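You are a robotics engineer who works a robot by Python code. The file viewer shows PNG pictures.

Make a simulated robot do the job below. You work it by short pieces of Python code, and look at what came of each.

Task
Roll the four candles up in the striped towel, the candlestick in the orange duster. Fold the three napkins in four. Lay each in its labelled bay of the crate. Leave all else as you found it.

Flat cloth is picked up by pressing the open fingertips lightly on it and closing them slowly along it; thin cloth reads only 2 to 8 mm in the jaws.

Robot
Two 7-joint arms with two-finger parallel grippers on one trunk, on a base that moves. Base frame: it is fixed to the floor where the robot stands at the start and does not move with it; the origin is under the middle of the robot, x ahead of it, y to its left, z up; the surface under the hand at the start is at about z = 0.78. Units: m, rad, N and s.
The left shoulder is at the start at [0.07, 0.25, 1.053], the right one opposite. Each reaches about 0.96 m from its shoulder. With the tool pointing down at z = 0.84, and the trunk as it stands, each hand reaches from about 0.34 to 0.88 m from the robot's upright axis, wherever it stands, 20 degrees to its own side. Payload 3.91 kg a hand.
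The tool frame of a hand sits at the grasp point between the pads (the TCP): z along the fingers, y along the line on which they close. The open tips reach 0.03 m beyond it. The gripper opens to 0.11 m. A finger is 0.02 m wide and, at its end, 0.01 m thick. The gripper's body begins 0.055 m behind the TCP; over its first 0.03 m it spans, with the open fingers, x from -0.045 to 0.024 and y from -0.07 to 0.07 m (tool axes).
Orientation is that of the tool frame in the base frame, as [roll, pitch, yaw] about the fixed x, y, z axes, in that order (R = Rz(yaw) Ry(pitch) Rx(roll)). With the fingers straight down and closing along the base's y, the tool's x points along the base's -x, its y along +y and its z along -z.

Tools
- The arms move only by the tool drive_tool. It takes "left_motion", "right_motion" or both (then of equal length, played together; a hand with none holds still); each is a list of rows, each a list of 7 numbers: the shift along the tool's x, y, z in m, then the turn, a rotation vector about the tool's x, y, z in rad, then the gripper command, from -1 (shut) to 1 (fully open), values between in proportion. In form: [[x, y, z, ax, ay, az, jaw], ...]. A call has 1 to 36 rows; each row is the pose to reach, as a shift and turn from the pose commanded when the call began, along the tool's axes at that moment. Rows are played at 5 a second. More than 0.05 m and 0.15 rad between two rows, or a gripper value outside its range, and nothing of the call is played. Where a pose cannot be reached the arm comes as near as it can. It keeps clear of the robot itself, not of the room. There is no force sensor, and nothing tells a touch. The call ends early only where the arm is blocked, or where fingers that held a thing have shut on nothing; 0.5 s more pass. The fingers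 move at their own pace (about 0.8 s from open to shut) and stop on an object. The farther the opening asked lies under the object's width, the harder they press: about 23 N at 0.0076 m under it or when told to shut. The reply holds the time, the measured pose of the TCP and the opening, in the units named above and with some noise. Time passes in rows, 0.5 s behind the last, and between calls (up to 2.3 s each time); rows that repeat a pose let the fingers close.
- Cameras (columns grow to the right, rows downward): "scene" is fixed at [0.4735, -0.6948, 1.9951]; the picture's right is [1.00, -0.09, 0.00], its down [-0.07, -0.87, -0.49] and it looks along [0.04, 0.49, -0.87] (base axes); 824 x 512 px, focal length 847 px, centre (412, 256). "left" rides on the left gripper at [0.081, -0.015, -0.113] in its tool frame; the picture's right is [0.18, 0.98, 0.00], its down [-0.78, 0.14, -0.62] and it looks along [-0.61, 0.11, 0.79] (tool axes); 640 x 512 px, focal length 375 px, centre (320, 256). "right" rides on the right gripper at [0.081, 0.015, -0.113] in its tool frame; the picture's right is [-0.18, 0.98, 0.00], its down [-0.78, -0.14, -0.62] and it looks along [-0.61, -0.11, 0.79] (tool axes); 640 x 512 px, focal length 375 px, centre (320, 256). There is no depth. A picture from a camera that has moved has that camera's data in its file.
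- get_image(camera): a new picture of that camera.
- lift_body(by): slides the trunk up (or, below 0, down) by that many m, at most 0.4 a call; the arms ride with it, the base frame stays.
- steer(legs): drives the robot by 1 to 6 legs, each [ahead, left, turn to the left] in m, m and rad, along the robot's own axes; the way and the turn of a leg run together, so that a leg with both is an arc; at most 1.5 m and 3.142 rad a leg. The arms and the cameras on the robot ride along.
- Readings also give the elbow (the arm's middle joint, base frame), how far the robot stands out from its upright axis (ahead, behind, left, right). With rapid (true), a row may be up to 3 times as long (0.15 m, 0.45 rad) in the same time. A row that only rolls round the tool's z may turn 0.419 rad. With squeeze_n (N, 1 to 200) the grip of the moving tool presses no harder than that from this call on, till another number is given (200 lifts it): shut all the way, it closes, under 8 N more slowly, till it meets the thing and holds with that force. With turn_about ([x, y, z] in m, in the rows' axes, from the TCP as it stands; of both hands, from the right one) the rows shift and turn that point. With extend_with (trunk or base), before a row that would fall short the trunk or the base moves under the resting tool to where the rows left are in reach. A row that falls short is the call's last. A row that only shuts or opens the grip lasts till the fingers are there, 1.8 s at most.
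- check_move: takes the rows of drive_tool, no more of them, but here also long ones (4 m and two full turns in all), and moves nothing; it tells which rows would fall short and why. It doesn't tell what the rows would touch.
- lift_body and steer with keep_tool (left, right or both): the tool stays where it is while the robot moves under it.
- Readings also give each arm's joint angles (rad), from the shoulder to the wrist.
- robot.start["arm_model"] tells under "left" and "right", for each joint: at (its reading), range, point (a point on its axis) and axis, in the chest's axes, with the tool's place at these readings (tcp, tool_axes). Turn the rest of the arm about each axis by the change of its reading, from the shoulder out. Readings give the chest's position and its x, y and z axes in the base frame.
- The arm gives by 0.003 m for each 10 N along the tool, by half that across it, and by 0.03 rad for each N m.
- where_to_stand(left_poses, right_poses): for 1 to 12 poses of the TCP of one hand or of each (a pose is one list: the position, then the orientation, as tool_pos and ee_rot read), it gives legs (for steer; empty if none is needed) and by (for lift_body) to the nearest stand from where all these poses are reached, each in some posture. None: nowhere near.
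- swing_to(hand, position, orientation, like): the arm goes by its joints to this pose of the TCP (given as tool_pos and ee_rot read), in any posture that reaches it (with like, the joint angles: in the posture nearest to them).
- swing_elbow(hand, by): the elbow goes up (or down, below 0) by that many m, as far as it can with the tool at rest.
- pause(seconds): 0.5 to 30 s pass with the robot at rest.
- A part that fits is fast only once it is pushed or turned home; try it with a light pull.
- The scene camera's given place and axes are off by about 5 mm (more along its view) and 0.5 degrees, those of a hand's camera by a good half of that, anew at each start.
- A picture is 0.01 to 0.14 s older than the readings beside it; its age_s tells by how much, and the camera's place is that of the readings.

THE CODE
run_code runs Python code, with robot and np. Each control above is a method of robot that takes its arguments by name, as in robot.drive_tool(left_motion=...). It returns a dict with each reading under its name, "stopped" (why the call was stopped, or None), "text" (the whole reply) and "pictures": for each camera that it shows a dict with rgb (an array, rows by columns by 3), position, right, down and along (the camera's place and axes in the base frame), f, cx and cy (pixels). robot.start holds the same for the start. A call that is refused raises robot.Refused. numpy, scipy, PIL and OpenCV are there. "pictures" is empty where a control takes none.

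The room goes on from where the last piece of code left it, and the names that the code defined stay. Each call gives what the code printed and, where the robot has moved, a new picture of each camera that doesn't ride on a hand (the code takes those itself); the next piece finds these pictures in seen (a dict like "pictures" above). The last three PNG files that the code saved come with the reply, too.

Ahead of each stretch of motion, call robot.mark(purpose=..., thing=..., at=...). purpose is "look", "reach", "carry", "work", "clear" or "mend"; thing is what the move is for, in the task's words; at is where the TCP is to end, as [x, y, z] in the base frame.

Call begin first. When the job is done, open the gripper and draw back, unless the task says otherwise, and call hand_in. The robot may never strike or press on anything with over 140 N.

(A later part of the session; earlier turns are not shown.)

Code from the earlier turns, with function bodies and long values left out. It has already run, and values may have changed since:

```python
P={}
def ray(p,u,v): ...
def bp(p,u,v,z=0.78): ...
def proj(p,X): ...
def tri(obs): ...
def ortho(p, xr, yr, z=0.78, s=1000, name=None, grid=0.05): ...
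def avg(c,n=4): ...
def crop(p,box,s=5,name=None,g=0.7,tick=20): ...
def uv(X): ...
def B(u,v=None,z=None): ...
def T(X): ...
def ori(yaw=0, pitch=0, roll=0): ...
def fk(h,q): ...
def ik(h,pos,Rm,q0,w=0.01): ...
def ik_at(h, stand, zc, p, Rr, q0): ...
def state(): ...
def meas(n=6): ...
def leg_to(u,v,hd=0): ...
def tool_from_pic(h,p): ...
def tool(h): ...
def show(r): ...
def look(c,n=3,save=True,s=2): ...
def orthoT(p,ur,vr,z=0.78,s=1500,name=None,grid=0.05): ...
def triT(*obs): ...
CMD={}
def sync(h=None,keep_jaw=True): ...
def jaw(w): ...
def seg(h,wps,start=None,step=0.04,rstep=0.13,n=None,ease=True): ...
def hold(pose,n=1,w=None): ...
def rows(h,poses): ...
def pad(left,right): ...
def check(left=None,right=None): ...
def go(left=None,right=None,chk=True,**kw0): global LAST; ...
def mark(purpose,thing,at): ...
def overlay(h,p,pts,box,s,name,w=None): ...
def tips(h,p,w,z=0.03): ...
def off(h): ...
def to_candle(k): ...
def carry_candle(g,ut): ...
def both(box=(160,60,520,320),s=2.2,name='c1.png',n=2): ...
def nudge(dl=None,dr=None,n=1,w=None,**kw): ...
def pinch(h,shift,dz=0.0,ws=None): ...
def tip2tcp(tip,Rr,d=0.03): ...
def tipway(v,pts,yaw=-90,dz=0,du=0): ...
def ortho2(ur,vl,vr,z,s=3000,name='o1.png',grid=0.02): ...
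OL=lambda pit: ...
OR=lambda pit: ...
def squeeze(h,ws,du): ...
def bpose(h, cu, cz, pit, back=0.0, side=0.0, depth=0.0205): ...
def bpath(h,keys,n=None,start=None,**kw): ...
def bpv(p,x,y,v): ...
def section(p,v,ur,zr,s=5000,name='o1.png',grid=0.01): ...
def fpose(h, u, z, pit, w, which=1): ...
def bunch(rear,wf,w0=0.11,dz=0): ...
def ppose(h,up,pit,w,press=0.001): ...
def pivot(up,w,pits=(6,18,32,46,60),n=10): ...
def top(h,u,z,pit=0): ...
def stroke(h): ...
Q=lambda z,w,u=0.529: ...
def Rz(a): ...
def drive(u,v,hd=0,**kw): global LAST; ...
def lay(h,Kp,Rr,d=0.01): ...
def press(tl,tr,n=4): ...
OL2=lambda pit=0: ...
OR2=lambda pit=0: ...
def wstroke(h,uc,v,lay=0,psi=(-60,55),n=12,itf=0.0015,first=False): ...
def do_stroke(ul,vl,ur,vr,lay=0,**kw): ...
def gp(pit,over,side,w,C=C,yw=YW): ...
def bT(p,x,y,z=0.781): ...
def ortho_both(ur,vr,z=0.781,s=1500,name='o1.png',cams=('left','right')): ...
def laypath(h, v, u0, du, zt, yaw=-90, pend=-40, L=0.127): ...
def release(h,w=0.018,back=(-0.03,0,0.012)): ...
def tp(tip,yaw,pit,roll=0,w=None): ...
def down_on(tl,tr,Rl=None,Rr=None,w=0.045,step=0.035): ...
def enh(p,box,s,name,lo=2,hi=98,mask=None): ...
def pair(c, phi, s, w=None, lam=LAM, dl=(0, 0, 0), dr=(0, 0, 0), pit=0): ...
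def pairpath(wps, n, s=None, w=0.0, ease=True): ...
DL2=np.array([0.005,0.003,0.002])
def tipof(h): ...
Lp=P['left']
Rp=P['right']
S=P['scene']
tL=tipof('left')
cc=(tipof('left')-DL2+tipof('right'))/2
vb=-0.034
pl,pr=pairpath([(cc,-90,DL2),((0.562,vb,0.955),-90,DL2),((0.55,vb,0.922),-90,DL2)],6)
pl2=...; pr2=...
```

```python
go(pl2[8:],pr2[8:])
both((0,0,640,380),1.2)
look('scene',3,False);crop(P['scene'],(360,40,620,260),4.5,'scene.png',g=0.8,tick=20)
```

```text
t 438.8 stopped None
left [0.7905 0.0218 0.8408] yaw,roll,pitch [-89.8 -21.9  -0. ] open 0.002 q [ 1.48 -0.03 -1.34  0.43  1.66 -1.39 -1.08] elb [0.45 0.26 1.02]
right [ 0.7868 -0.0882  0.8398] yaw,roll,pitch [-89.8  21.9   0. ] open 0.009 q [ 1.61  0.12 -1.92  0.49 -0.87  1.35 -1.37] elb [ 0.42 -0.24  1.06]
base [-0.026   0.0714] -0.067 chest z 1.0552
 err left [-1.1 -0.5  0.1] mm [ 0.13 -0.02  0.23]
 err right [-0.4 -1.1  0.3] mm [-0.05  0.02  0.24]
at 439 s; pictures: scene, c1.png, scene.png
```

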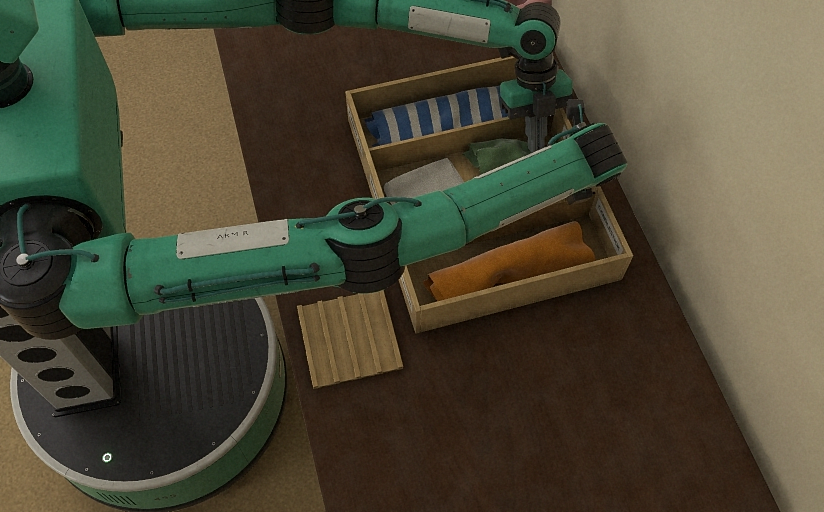

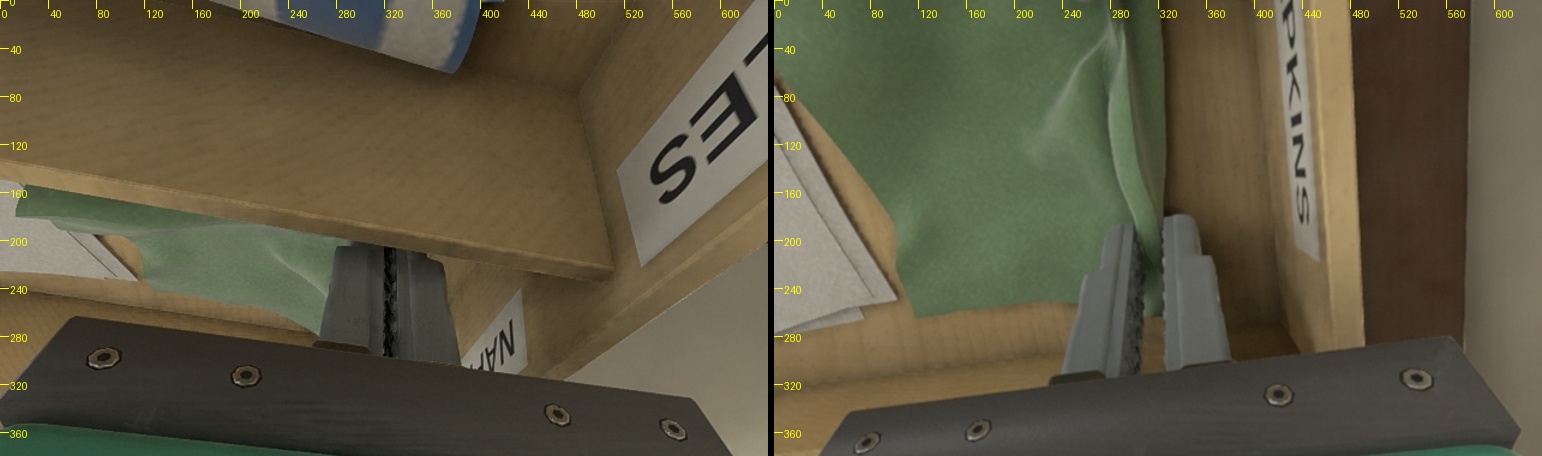

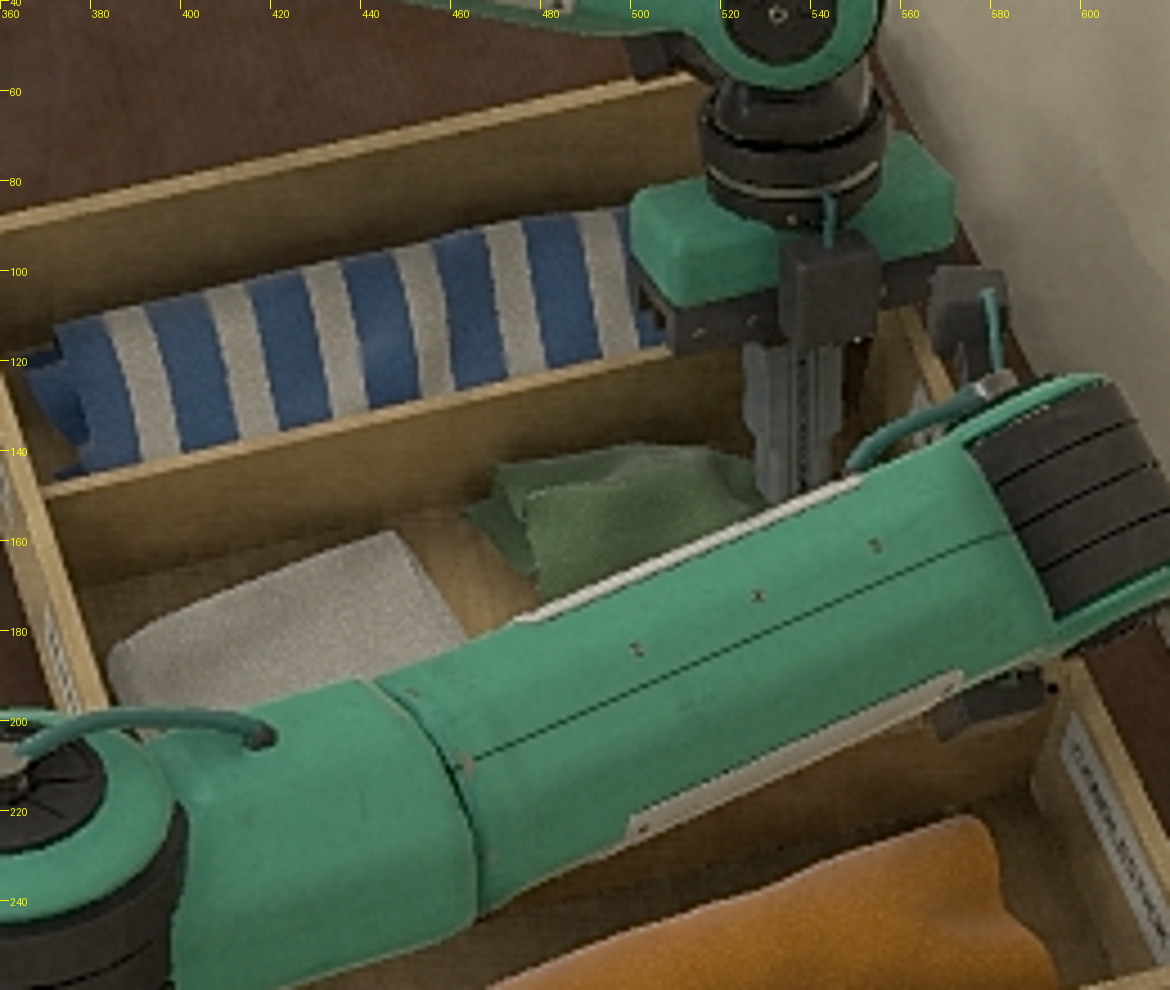

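```python
mark('clear','green napkin',(0.72,-0.01,0.96))
out={}
for h in ('left','right'):
    p0,R_,_=CMD[h];a=[[p0+[0.001,0,-0.001],R_,0.016],[p0+[0.003,0,-0.001],R_,0.025]];out[h]=a
pl=out['left']+seg('left',[(CMD['left'][0]+[0.002,0.004,0.04],None,0.026),((0.76,0.08,0.94),ori(-90,0,-20),0.03),((0.70,0.25,1.0),ori(-90,0,-4),0.04)],start=out['left'][-1],n=12)
pr=out['right']+seg('right',[(CMD['right'][0]+[0.002,-0.004,0.04],None,0.026),((0.765,-0.085,0.925),ori(-90,0,18),0.04),((0.735,-0.025,0.96),ori(-90,0,3),0.07)],start=out['right'][-1],n=12)
print(check(pl,pr))
go(pl,pr)
look('right',4,True,1.6)
orthoT(P['right'],(0.60,0.85),(-0.14,0.08),0.797,4000,'o1.png',0.02)
look('scene',3,False);crop(P['scene'],(360,40,620,260),4.5,'scene.png',g=0.8,tick=20)
```

```text
every row is in reach
t 443.3 stopped None
left [0.7003 0.2498 0.9997] yaw,roll,pitch [-89.8  -4.2   0.1] open 0.0394 q [ 1.71  0.56 -1.44  1.23  1.66 -1.75 -0.82] elb [0.42 0.49 1.11]
right [ 0.7351 -0.0259  0.9606] yaw,roll,pitch [-90.2   3.    0. ] open 0.0705 q [ 1.9   0.07 -2.06  0.8  -0.97  1.45 -1.01] elb [ 0.41 -0.22  1.17]
base [-0.026   0.0714] -0.067 chest z 1.0558
 err left [ 0.2 -0.8 -0.7] mm [-0.15  0.12  0.2 ]
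 err right [-0.6 -1.2  0.2] mm [ 0.04 -0.01 -0.12]
at 443 s; pictures: scene, right.png, o1.png, scene.png
```

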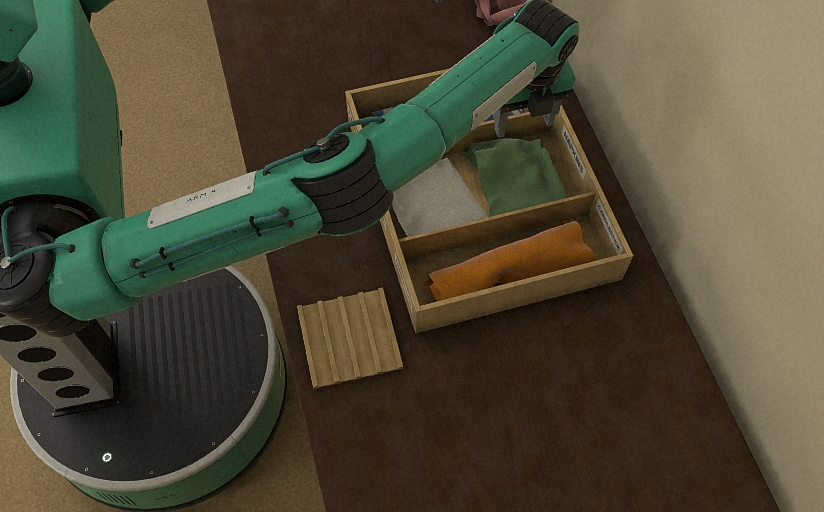

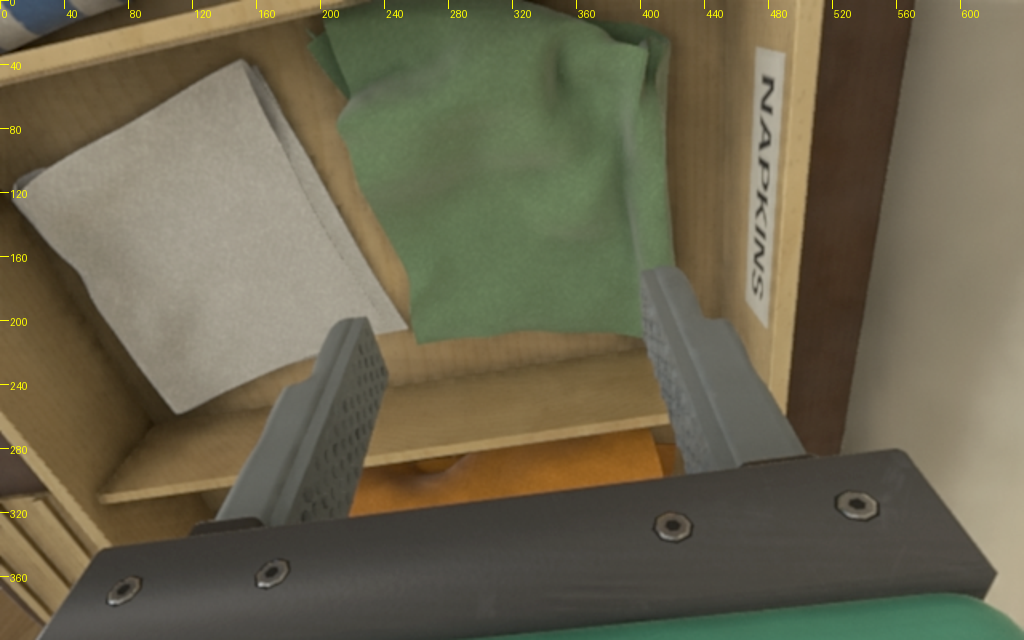

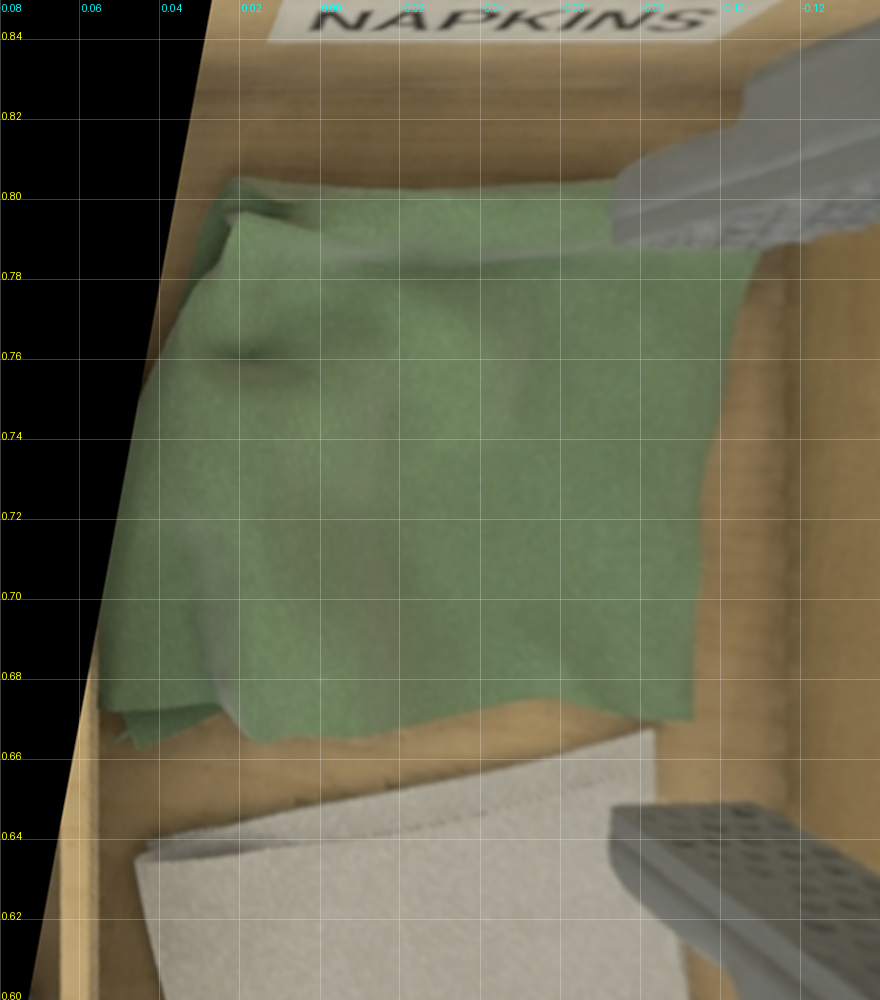

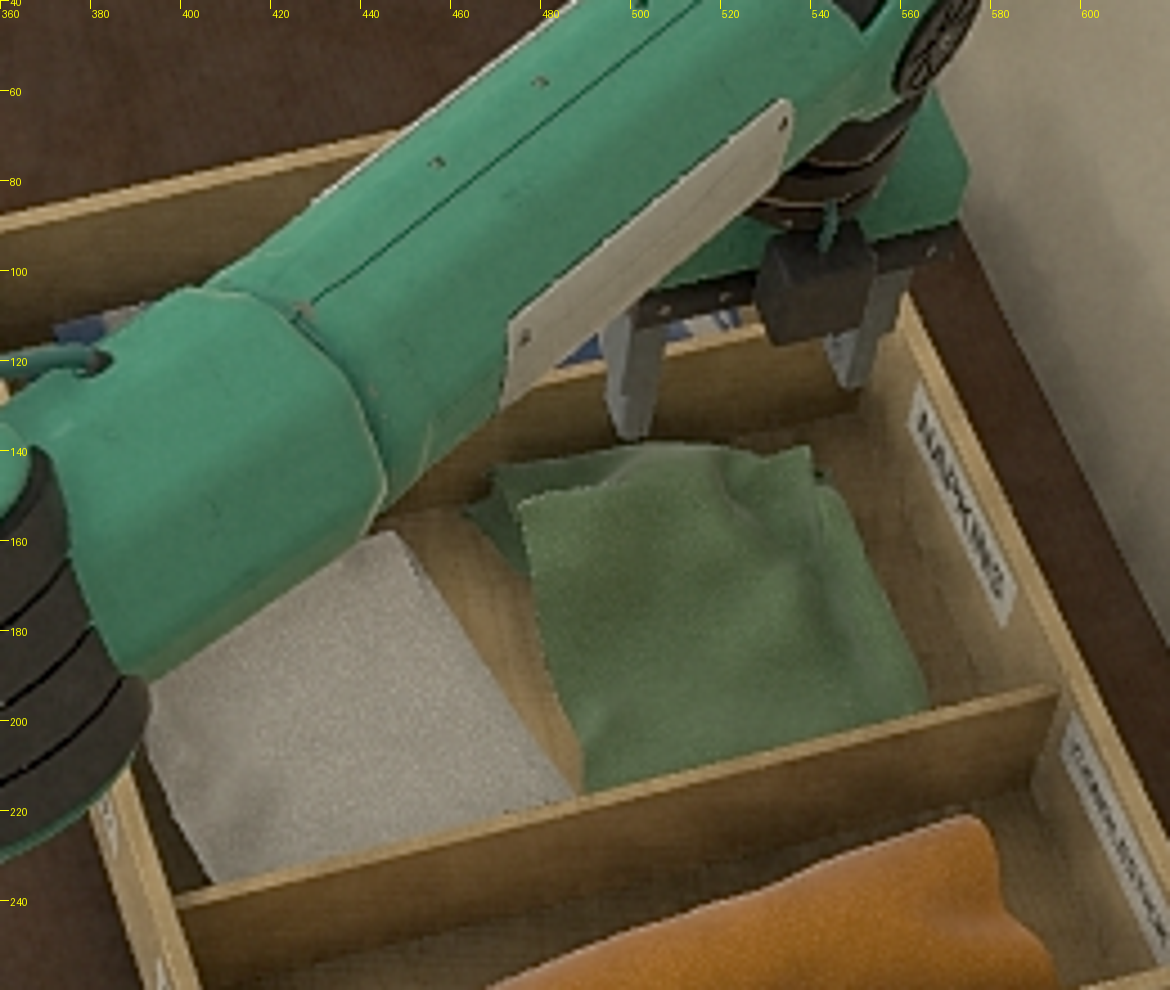

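```python
Rp=P['right'];S=P['scene'];G2R=Rp;G2S=S
crop(Rp,(180,0,440,230),4.5,'right.png',g=0.8,tick=20)
crop(S,(455,125,575,225),10,'scene.png',g=0.7,tick=10)
print('hump end',triT((Rp,211,78),(S,475.5,152)))
print('top fold corner',triT((Rp,204,16),(S,470,143)))
print('bottom fold corner',triT((Rp,193,30),(S,464,154)))
print('ridge end',triT((Rp,401,28),(S,540,139.5)))
print('free corner',bT(Rp,261,214,0.795))
```

```text
hump end (array([0.674 , 0.0227, 0.8364]), [array([-5.7, -2.5]), array([1.8, 0.7])])
top fold corner (array([0.676 , 0.0536, 0.8206]), [array([-7.3, -4. ]), array([2.2, 1. ])])
bottom fold corner (array([0.6628, 0.0471, 0.8031]), [array([-4.7, -2.5]), array([1.5, 0.7])])
ridge end (array([0.7892, 0.0254, 0.8282]), [array([-0.7, -0.1]), array([ 0.2, -0.1])])
free corner [ 0.6698 -0.093   0.795 ]
at 443 s; pictures: right.png, scene.png
```

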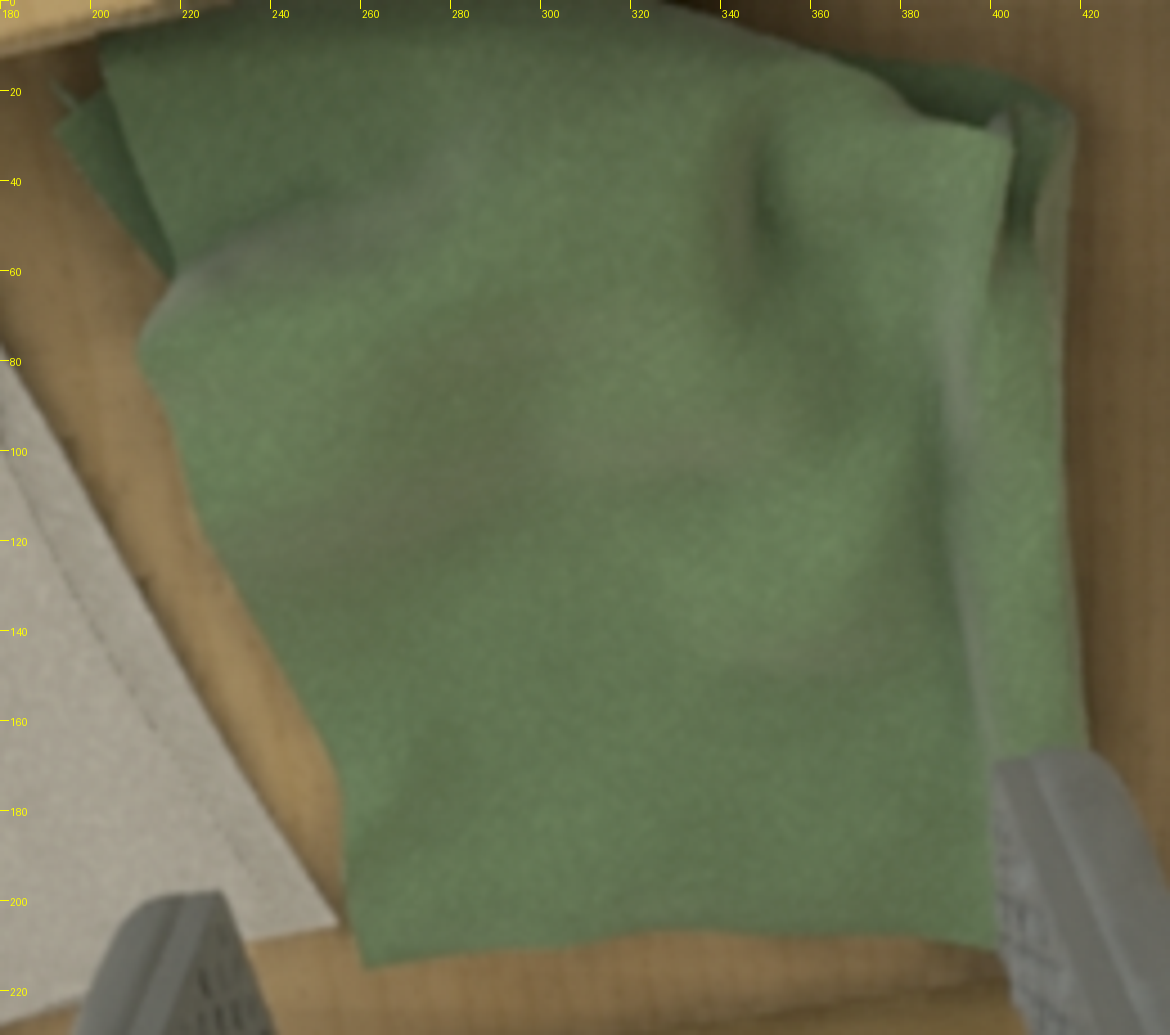

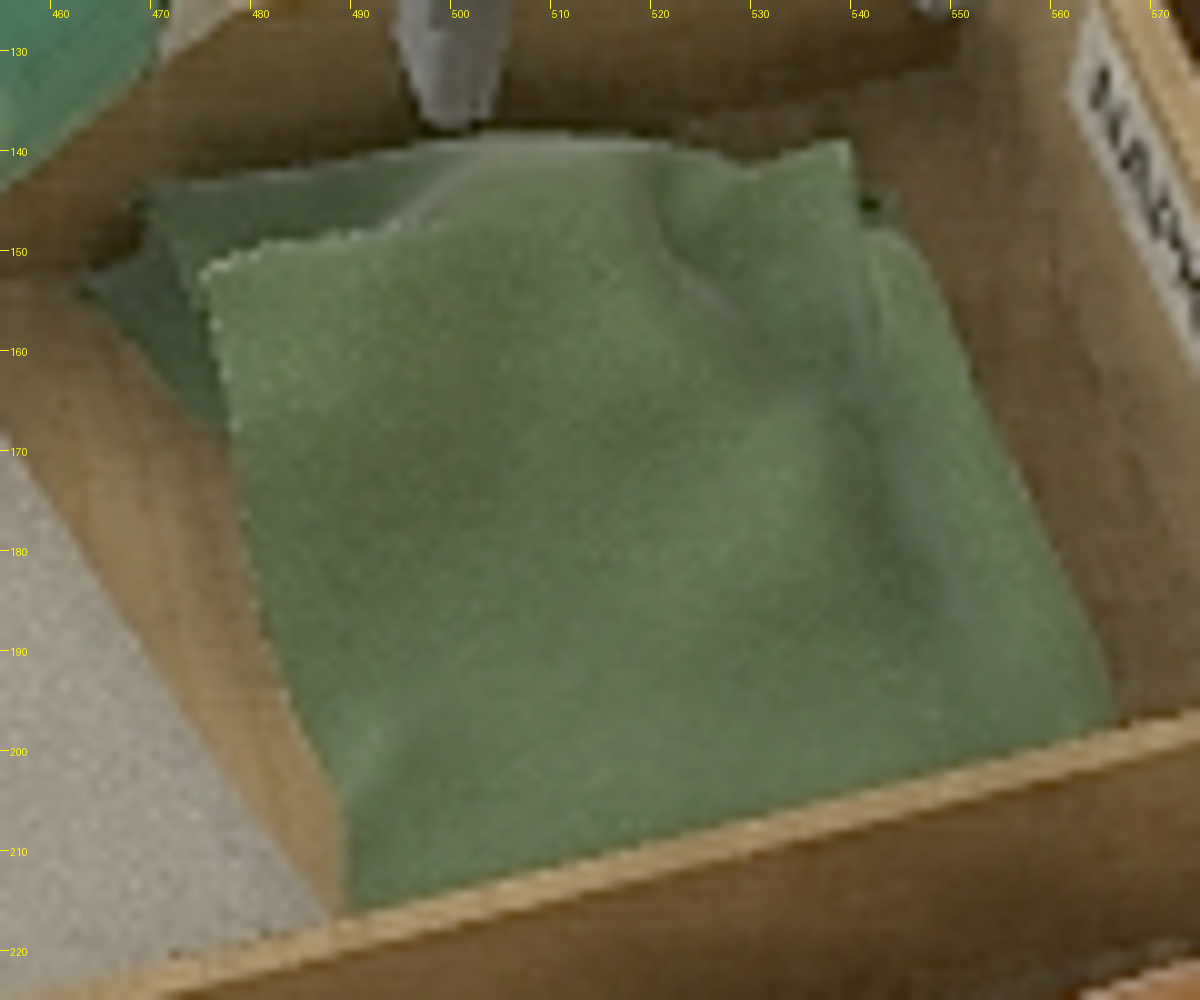

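```python
mark('work','green napkin',(0.69,0.015,0.83))
sync('right');CMD['right'][2]=0.07
pr=seg('right',[tp((0.70,-0.03,0.92),-45,-18,0,0.07),tp((0.665,-0.03,0.875),0,-42,0,0.07)],step=0.035,rstep=0.135)
print(len(pr),check(None,pr))
go(None,pr)
look('right',6,False);crop(P['right'],(120,60,560,330),3.2,'right.png',g=0.7,tick=20)
```

```text
14 every row is in reach
t 446.6 stopped None
left [0.7001 0.2498 0.9999] yaw,roll,pitch [-89.7  -4.2   0.1] open 0.0394 q [ 1.71  0.56 -1.44  1.22  1.66 -1.75 -0.82] elb [0.42 0.49 1.11]
right [ 0.6452 -0.0294  0.8977] yaw,roll,pitch [  0.2   0.  -42. ] open 0.0705 q [ 2.04  0.33 -2.2   1.8  -2.07  0.93 -1.48] elb [ 0.37 -0.32  1.22]
base [-0.026   0.0714] -0.067 chest z 1.0554
 err left [-0.1 -0.8 -0.5] mm [-0.15  0.09  0.22]
 err right [0.2 0.4 0. ] mm [ 0.01 -0.04  0.14]
at 447 s; pictures: scene, right.png
```

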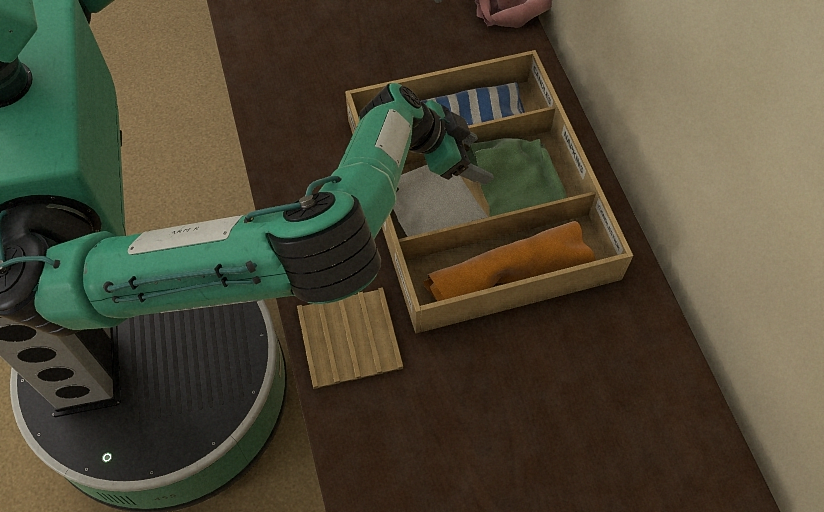

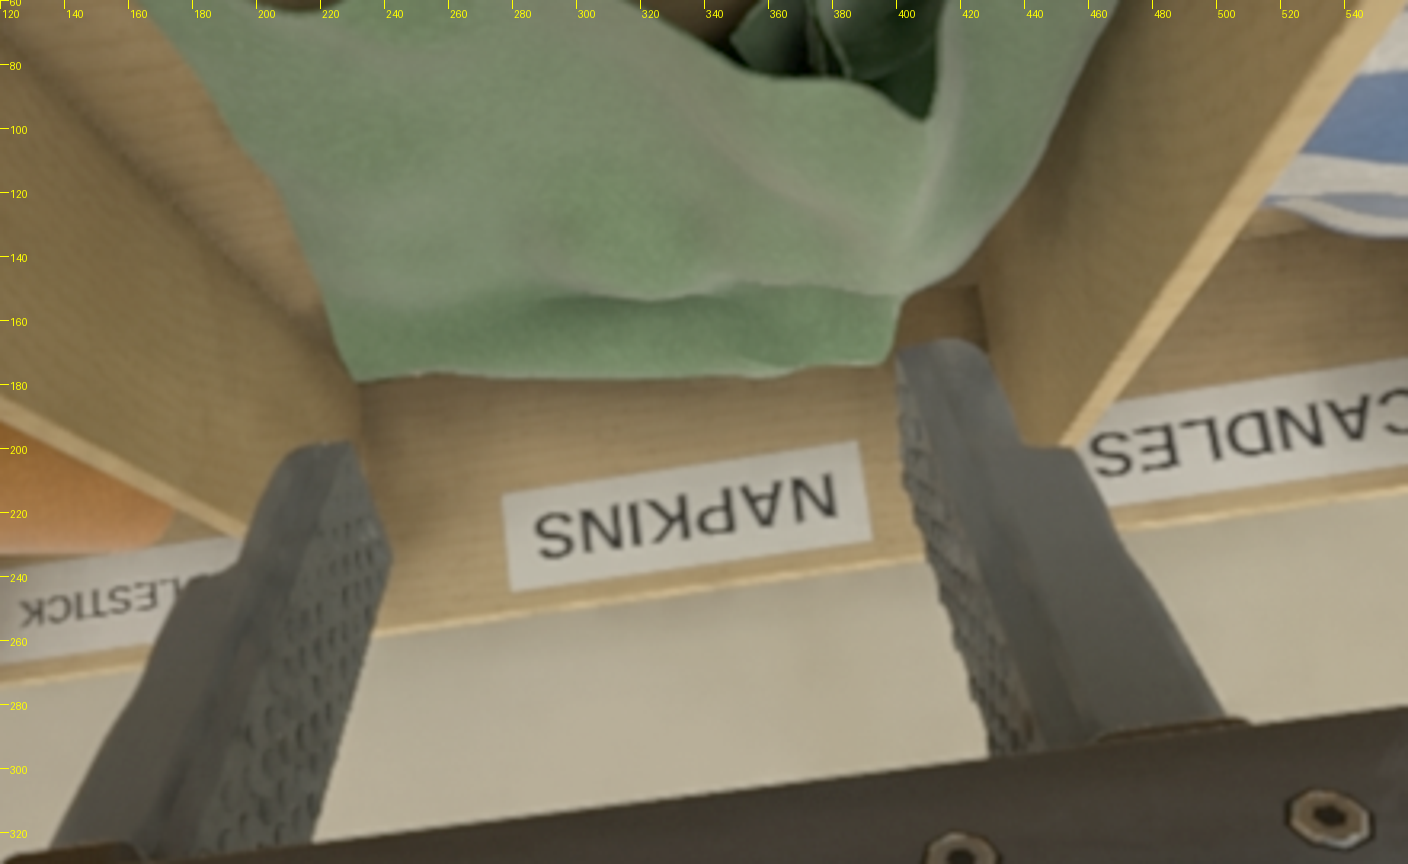

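```python
I=crop(P['right'],(130,0,510,190),4,None,g=0.55,tick=0).rotate(180);I.save('right.png')
```

```text
at 447 s; pictures: right.png
```

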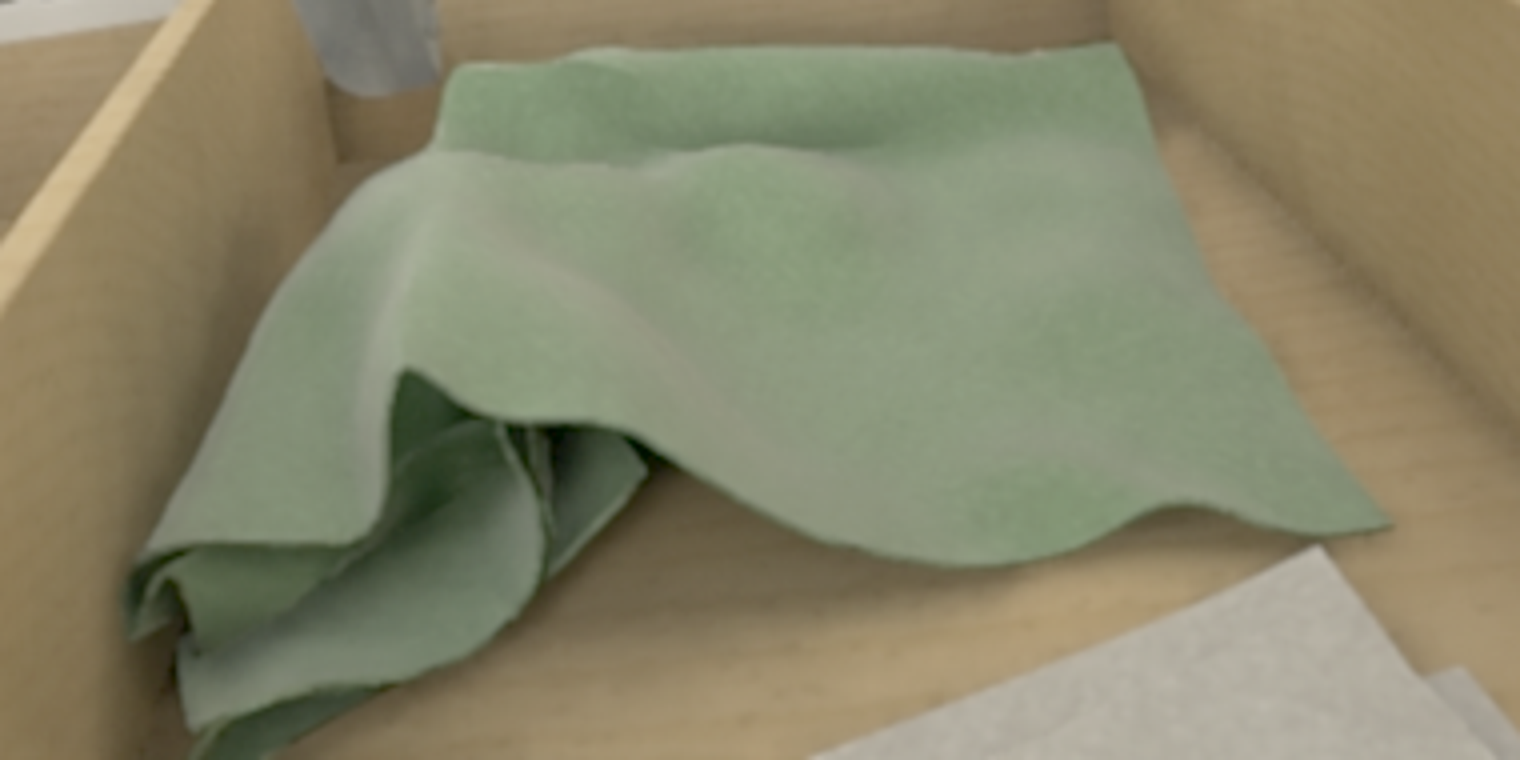

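```python
Rp=P['right'];G3R=Rp
def cp(x,y): return (510-x/4,190-y/4)   # from the turned crop
for nm,(x,y),zs in [('L4 corner',(195,755),(0.79,)),('L4 edge',(380,690),(0.79,)),('L4 edge2',(550,578),(0.79,)),('L4 turn',(645,470),(0.79,0.80)),('L3 corner',(190,725),(0.795,)),('L3 edge',(520,612),(0.795,)),('L3 up',(500,425),(0.81,0.82)),('floor seen a',(700,490),(0.788,)),('floor seen b',(800,535),(0.788,)),('floor seen c',(1180,505),(0.788,)),('top edge a',(700,490),(0.805,0.812)),('top edge b',(820,542),(0.795,0.80)),('top edge c',(980,566),(0.792,)),('top corner',(1390,525),(0.792,)),('arch',(405,368),(0.826,))]:
    print(nm,[bT(Rp,*cp(x,y),z).round(3).tolist() for z in zs])
```

```text
L4 corner [[0.666, 0.047, 0.79]]
L4 edge [[0.67, 0.026, 0.79]]
L4 edge2 [[0.683, 0.006, 0.79]]
L4 turn [[0.701, -0.007, 0.79], [0.687, -0.008, 0.8]]
L3 corner [[0.665, 0.046, 0.795]]
L3 edge [[0.672, 0.009, 0.795]]
L3 up [[0.687, 0.01, 0.81], [0.672, 0.008, 0.82]]
floor seen a [[0.697, -0.014, 0.788]]
floor seen b [[0.684, -0.027, 0.788]]
floor seen c [[0.676, -0.075, 0.788]]
top edge a [[0.674, -0.014, 0.805], [0.665, -0.014, 0.812]]
top edge b [[0.674, -0.028, 0.795], [0.667, -0.028, 0.8]]
top edge c [[0.668, -0.047, 0.792]]
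top corner [[0.661, -0.096, 0.792]]
arch [[0.677, 0.018, 0.826]]
at 447 s; pictures: none, as the robot has not moved
```

```python
mark('mend','green napkin',(0.681,-0.026,0.82))
sync('right');CMD['right'][2]=0.07
pr=seg('right',[tp((0.675,-0.028,0.875),-45,-18,0,0.045),tp((0.681,-0.026,0.835),-90,0,0,0.03)],step=0.03,rstep=0.135)
go(None,pr)
look('right',4,True,1.6)
orthoT(P['right'],(0.62,0.76),(-0.11,0.06),0.797,5000,'o1.png',0.02)
```

```text
t 449.9 stopped None
left [0.7002 0.25   0.9998] yaw,roll,pitch [-89.7  -4.2   0.1] open 0.0394 q [ 1.71  0.56 -1.44  1.23  1.66 -1.75 -0.82] elb [0.41 0.49 1.11]
right [ 0.6813 -0.0263  0.8647] yaw,roll,pitch [-89.9  -0.4   0.2] open 0.0307 q [ 1.82  0.19 -2.03  1.14 -1.17  1.32 -0.79] elb [ 0.41 -0.27  1.14]
base [-0.026   0.0714] -0.067 chest z 1.0552
 err left [ 0.  -0.6 -0.7] mm [-0.16  0.1   0.22]
 err right [-0.5 -0.6 -0.8] mm [-0.34  0.25  0.11]
at 450 s; pictures: scene, right.png, o1.png
```

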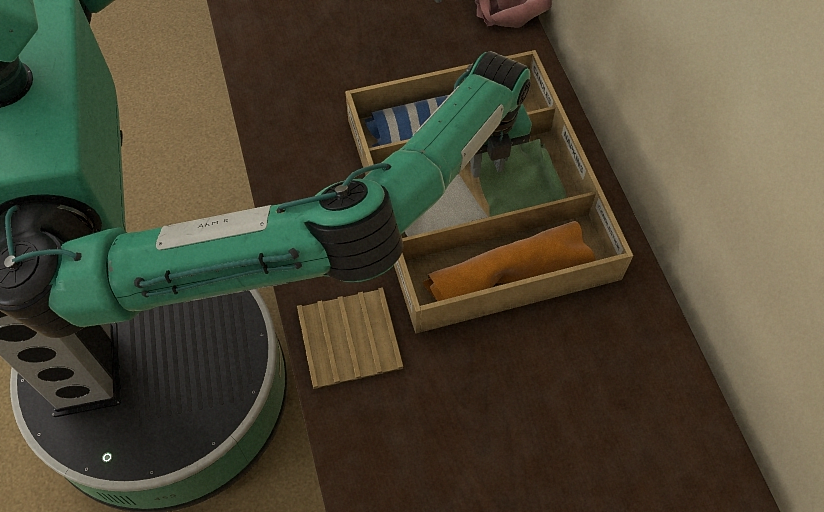

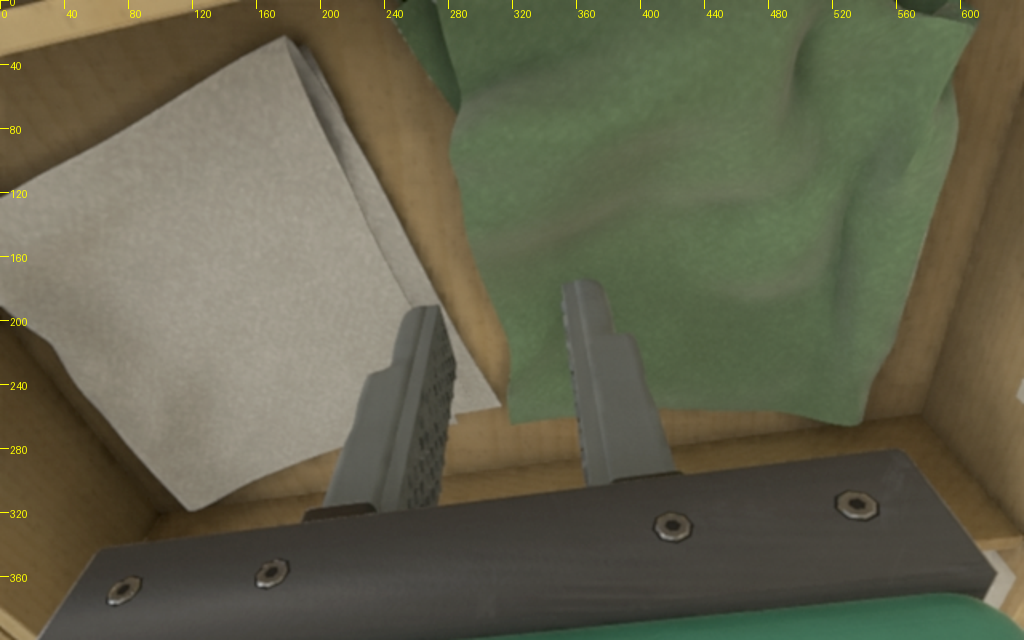

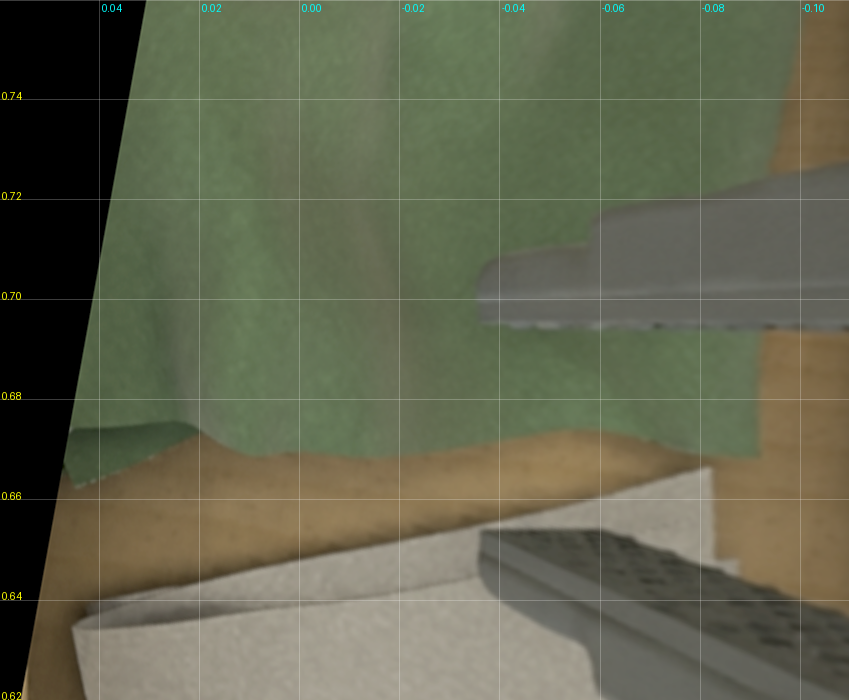

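```python
sync('right');CMD['right'][2]=0.031
go(None,seg('right',[((0.6812,-0.027,0.829),ori(-90))],n=3)+seg('right',[((0.6812,-0.027,0.8195),)],start=[np.array((0.6812,-0.027,0.829)),ori(-90),0.031],n=3,ease=False))
e=np.mean([off('right')[2] for i in range(3)]);print(e)
look('right',2,True,1.6)
```

```text
t 451.4 stopped None
left [0.7002 0.2499 0.9999] yaw,roll,pitch [-89.7  -4.2   0.1] open 0.0394 q [ 1.71  0.56 -1.44  1.23  1.66 -1.75 -0.82] elb [0.42 0.49 1.11]
right [ 0.6824 -0.0265  0.8204] yaw,roll,pitch [-89.9   0.1   0.1] open 0.0307 q [ 1.76  0.18 -2.05  1.13 -1.21  1.26 -0.79] elb [ 0.41 -0.26  1.12]
base [-0.026   0.0714] -0.067 chest z 1.0552
 err left [ 0.  -0.8 -0.5] mm [-0.15  0.09  0.22]
 err right [0.4 0.  0.3] mm [0.13 0.14 0.16]
0.0002501559881579185
at 452 s; pictures: scene, right.png
```

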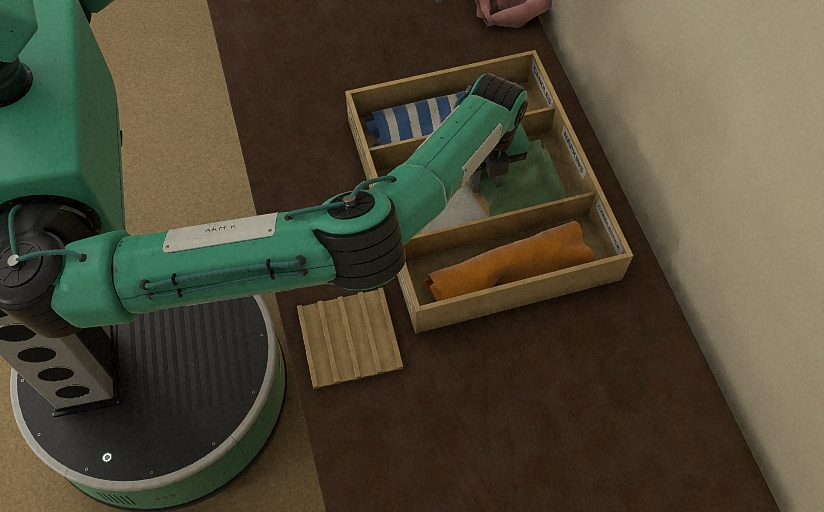

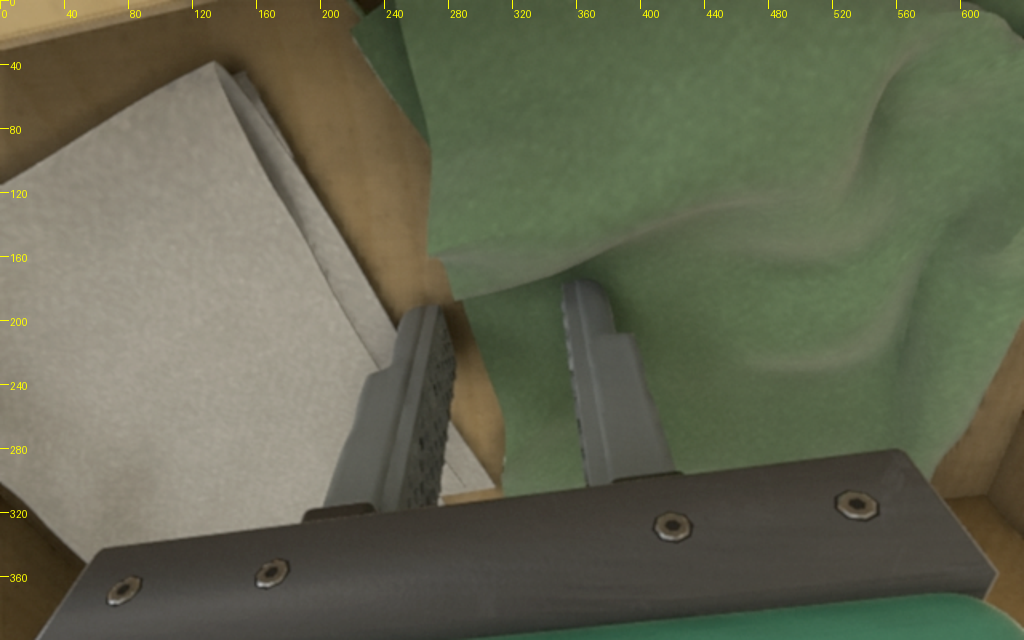

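```python
pr=pinch('right',[0.013,0,0],-0.0013,ws=[0.031,0.026,0.021,0.017,0.013,0,0])
go(None,pr,squeeze_n=25)
look('right',2,True,1.6)
p0=CMD['right'][0].copy()
go(None,seg('right',[(p0+[0.002,0,0.02],),(p0+[0.025,0,0.065],)],step=0.015))
look('right',3,False);crop(P['right'],(0,0,640,400),1.6,'r2.png',g=0.7,tick=40)
look('scene',4,False);crop(P['scene'],(440,100,590,230),8,'scene.png',g=0.7,tick=20)
```

```text
t 453.0 stopped None
left [0.7003 0.2499 0.9998] yaw,roll,pitch [-89.7  -4.2   0.1] open 0.0394 q [ 1.71  0.56 -1.44  1.23  1.66 -1.75 -0.82] elb [0.42 0.49 1.11]
right [ 0.6939 -0.027   0.8197] yaw,roll,pitch [-90.3   0.1   0. ] open 0.0017 q [ 1.74  0.17 -2.04  1.08 -1.2   1.27 -0.82] elb [ 0.42 -0.26  1.11]
base [-0.026   0.0714] -0.067 chest z 1.0552
 err left [ 0.1 -0.7 -0.7] mm [-0.15  0.1   0.22]
 err right [ 0.2 -0.5  0.8] mm [ 0.2   0.06 -0.24]
t 454.6 stopped None
left [0.7002 0.25   0.9998] yaw,roll,pitch [-89.7  -4.2   0.1] open 0.0394 q [ 1.71  0.56 -1.44  1.23  1.66 -1.75 -0.82] elb [0.42 0.49 1.11]
right [ 0.7188 -0.0268  0.8849] yaw,roll,pitch [-90.3   0.1   0. ] open 0.0017 q [ 1.79  0.12 -1.99  0.94 -1.16  1.39 -0.9 ] elb [ 0.41 -0.24  1.13]
base [-0.026   0.0714] -0.067 chest z 1.0552
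 err left [ 0.1 -0.6 -0.7] mm [-0.16  0.1   0.22]
 err right [ 0.4 -0.1  1.1] mm [ 0.19  0.   -0.24]
at 455 s; pictures: scene, right.png, r2.png, scene.png
```

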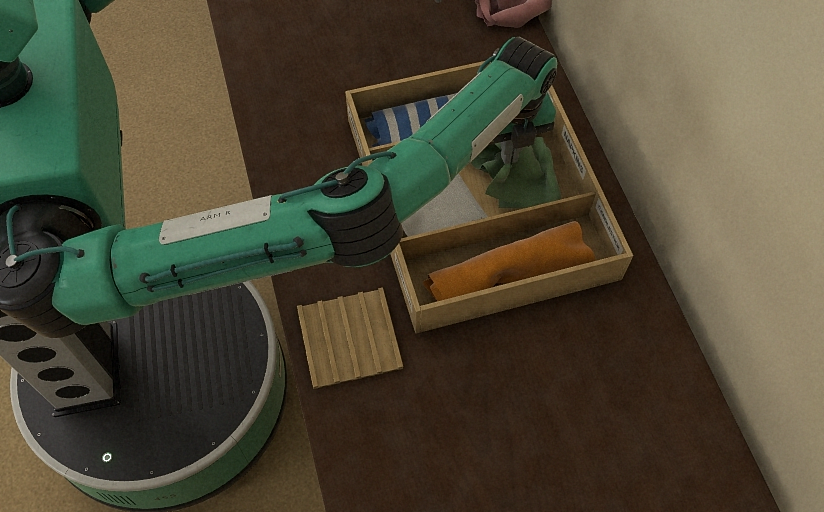

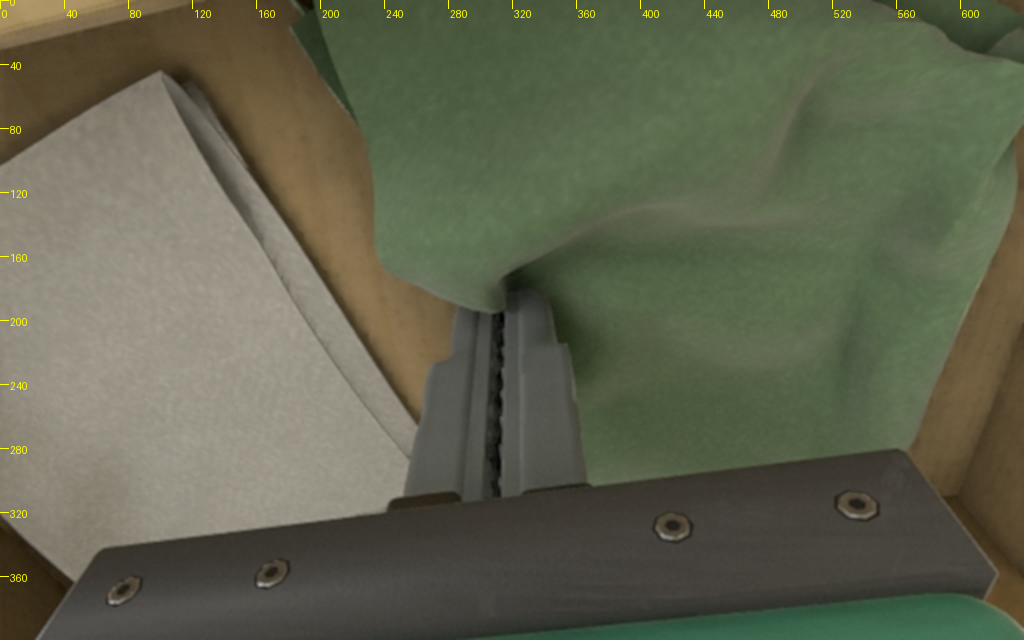

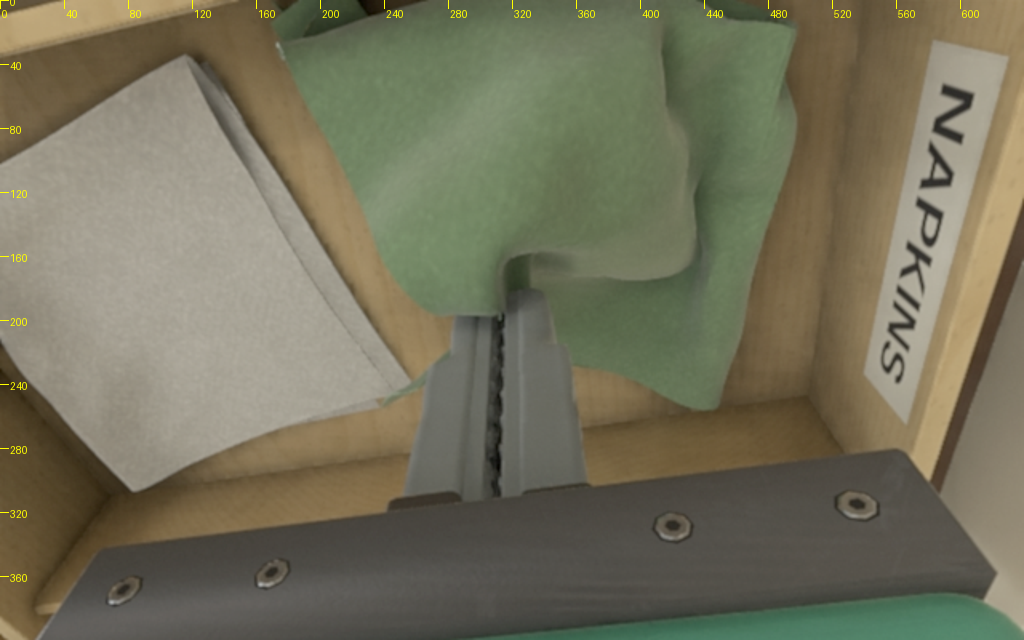

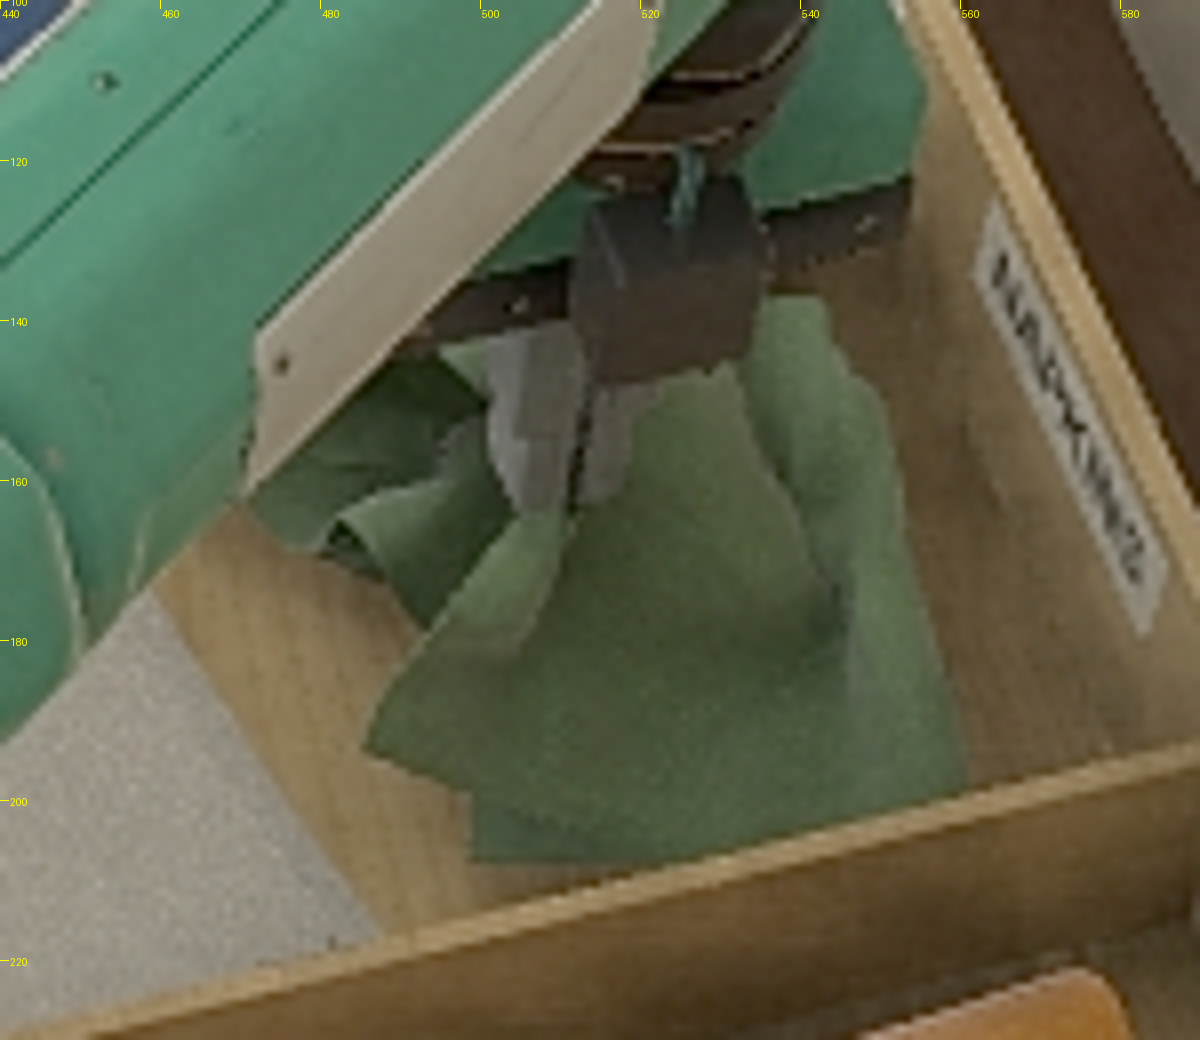

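```python
sync('left');CMD['left'][2]=0.04
pl=seg('left',[tp((0.64,0.13,0.945),-50,-20,0,0.06),tp((0.615,0.03,0.915),-12,-38,0,0.08)],n=13)
pr=seg('right',[((0.745,-0.027,0.915),None),((0.77,-0.027,0.925),ori(-90,3))],n=13)
print(check(pl,pr))
go(pl,pr)
look('left',5,False);crop(P['left'],(0,0,640,330),2.3,None,g=0.6,tick=0).rotate(180).save('left.png')
look('scene',4,False);crop(P['scene'],(440,100,590,230),8,'scene.png',g=0.7,tick=20)
```

```text
every row is in reach
t 457.8 stopped None
left [0.5953 0.0304 0.9391] yaw,roll,pitch [-12.1  -0.1 -38. ] open 0.0786 q [ 1.62  0.33 -1.53  1.82  0.96 -1.6   1.33] elb [0.45 0.4  1.07]
right [ 0.773  -0.0267  0.9262] yaw,roll,pitch [-90.3   0.1   2.7] open 0.0017 q [ 1.7  -0.17 -1.96  0.23 -1.13  1.65 -1.25] elb [ 0.42 -0.12  1.1 ]
base [-0.026   0.0714] -0.067 chest z 1.0549
 err left [-1.6 -0.   0.6] mm [ 0.09 -0.05 -0.18]
 err right [ 2.4 -0.1  0.7] mm [ 0.18 -0.29 -0.25]
at 458 s; pictures: scene, left.png, scene.png
```

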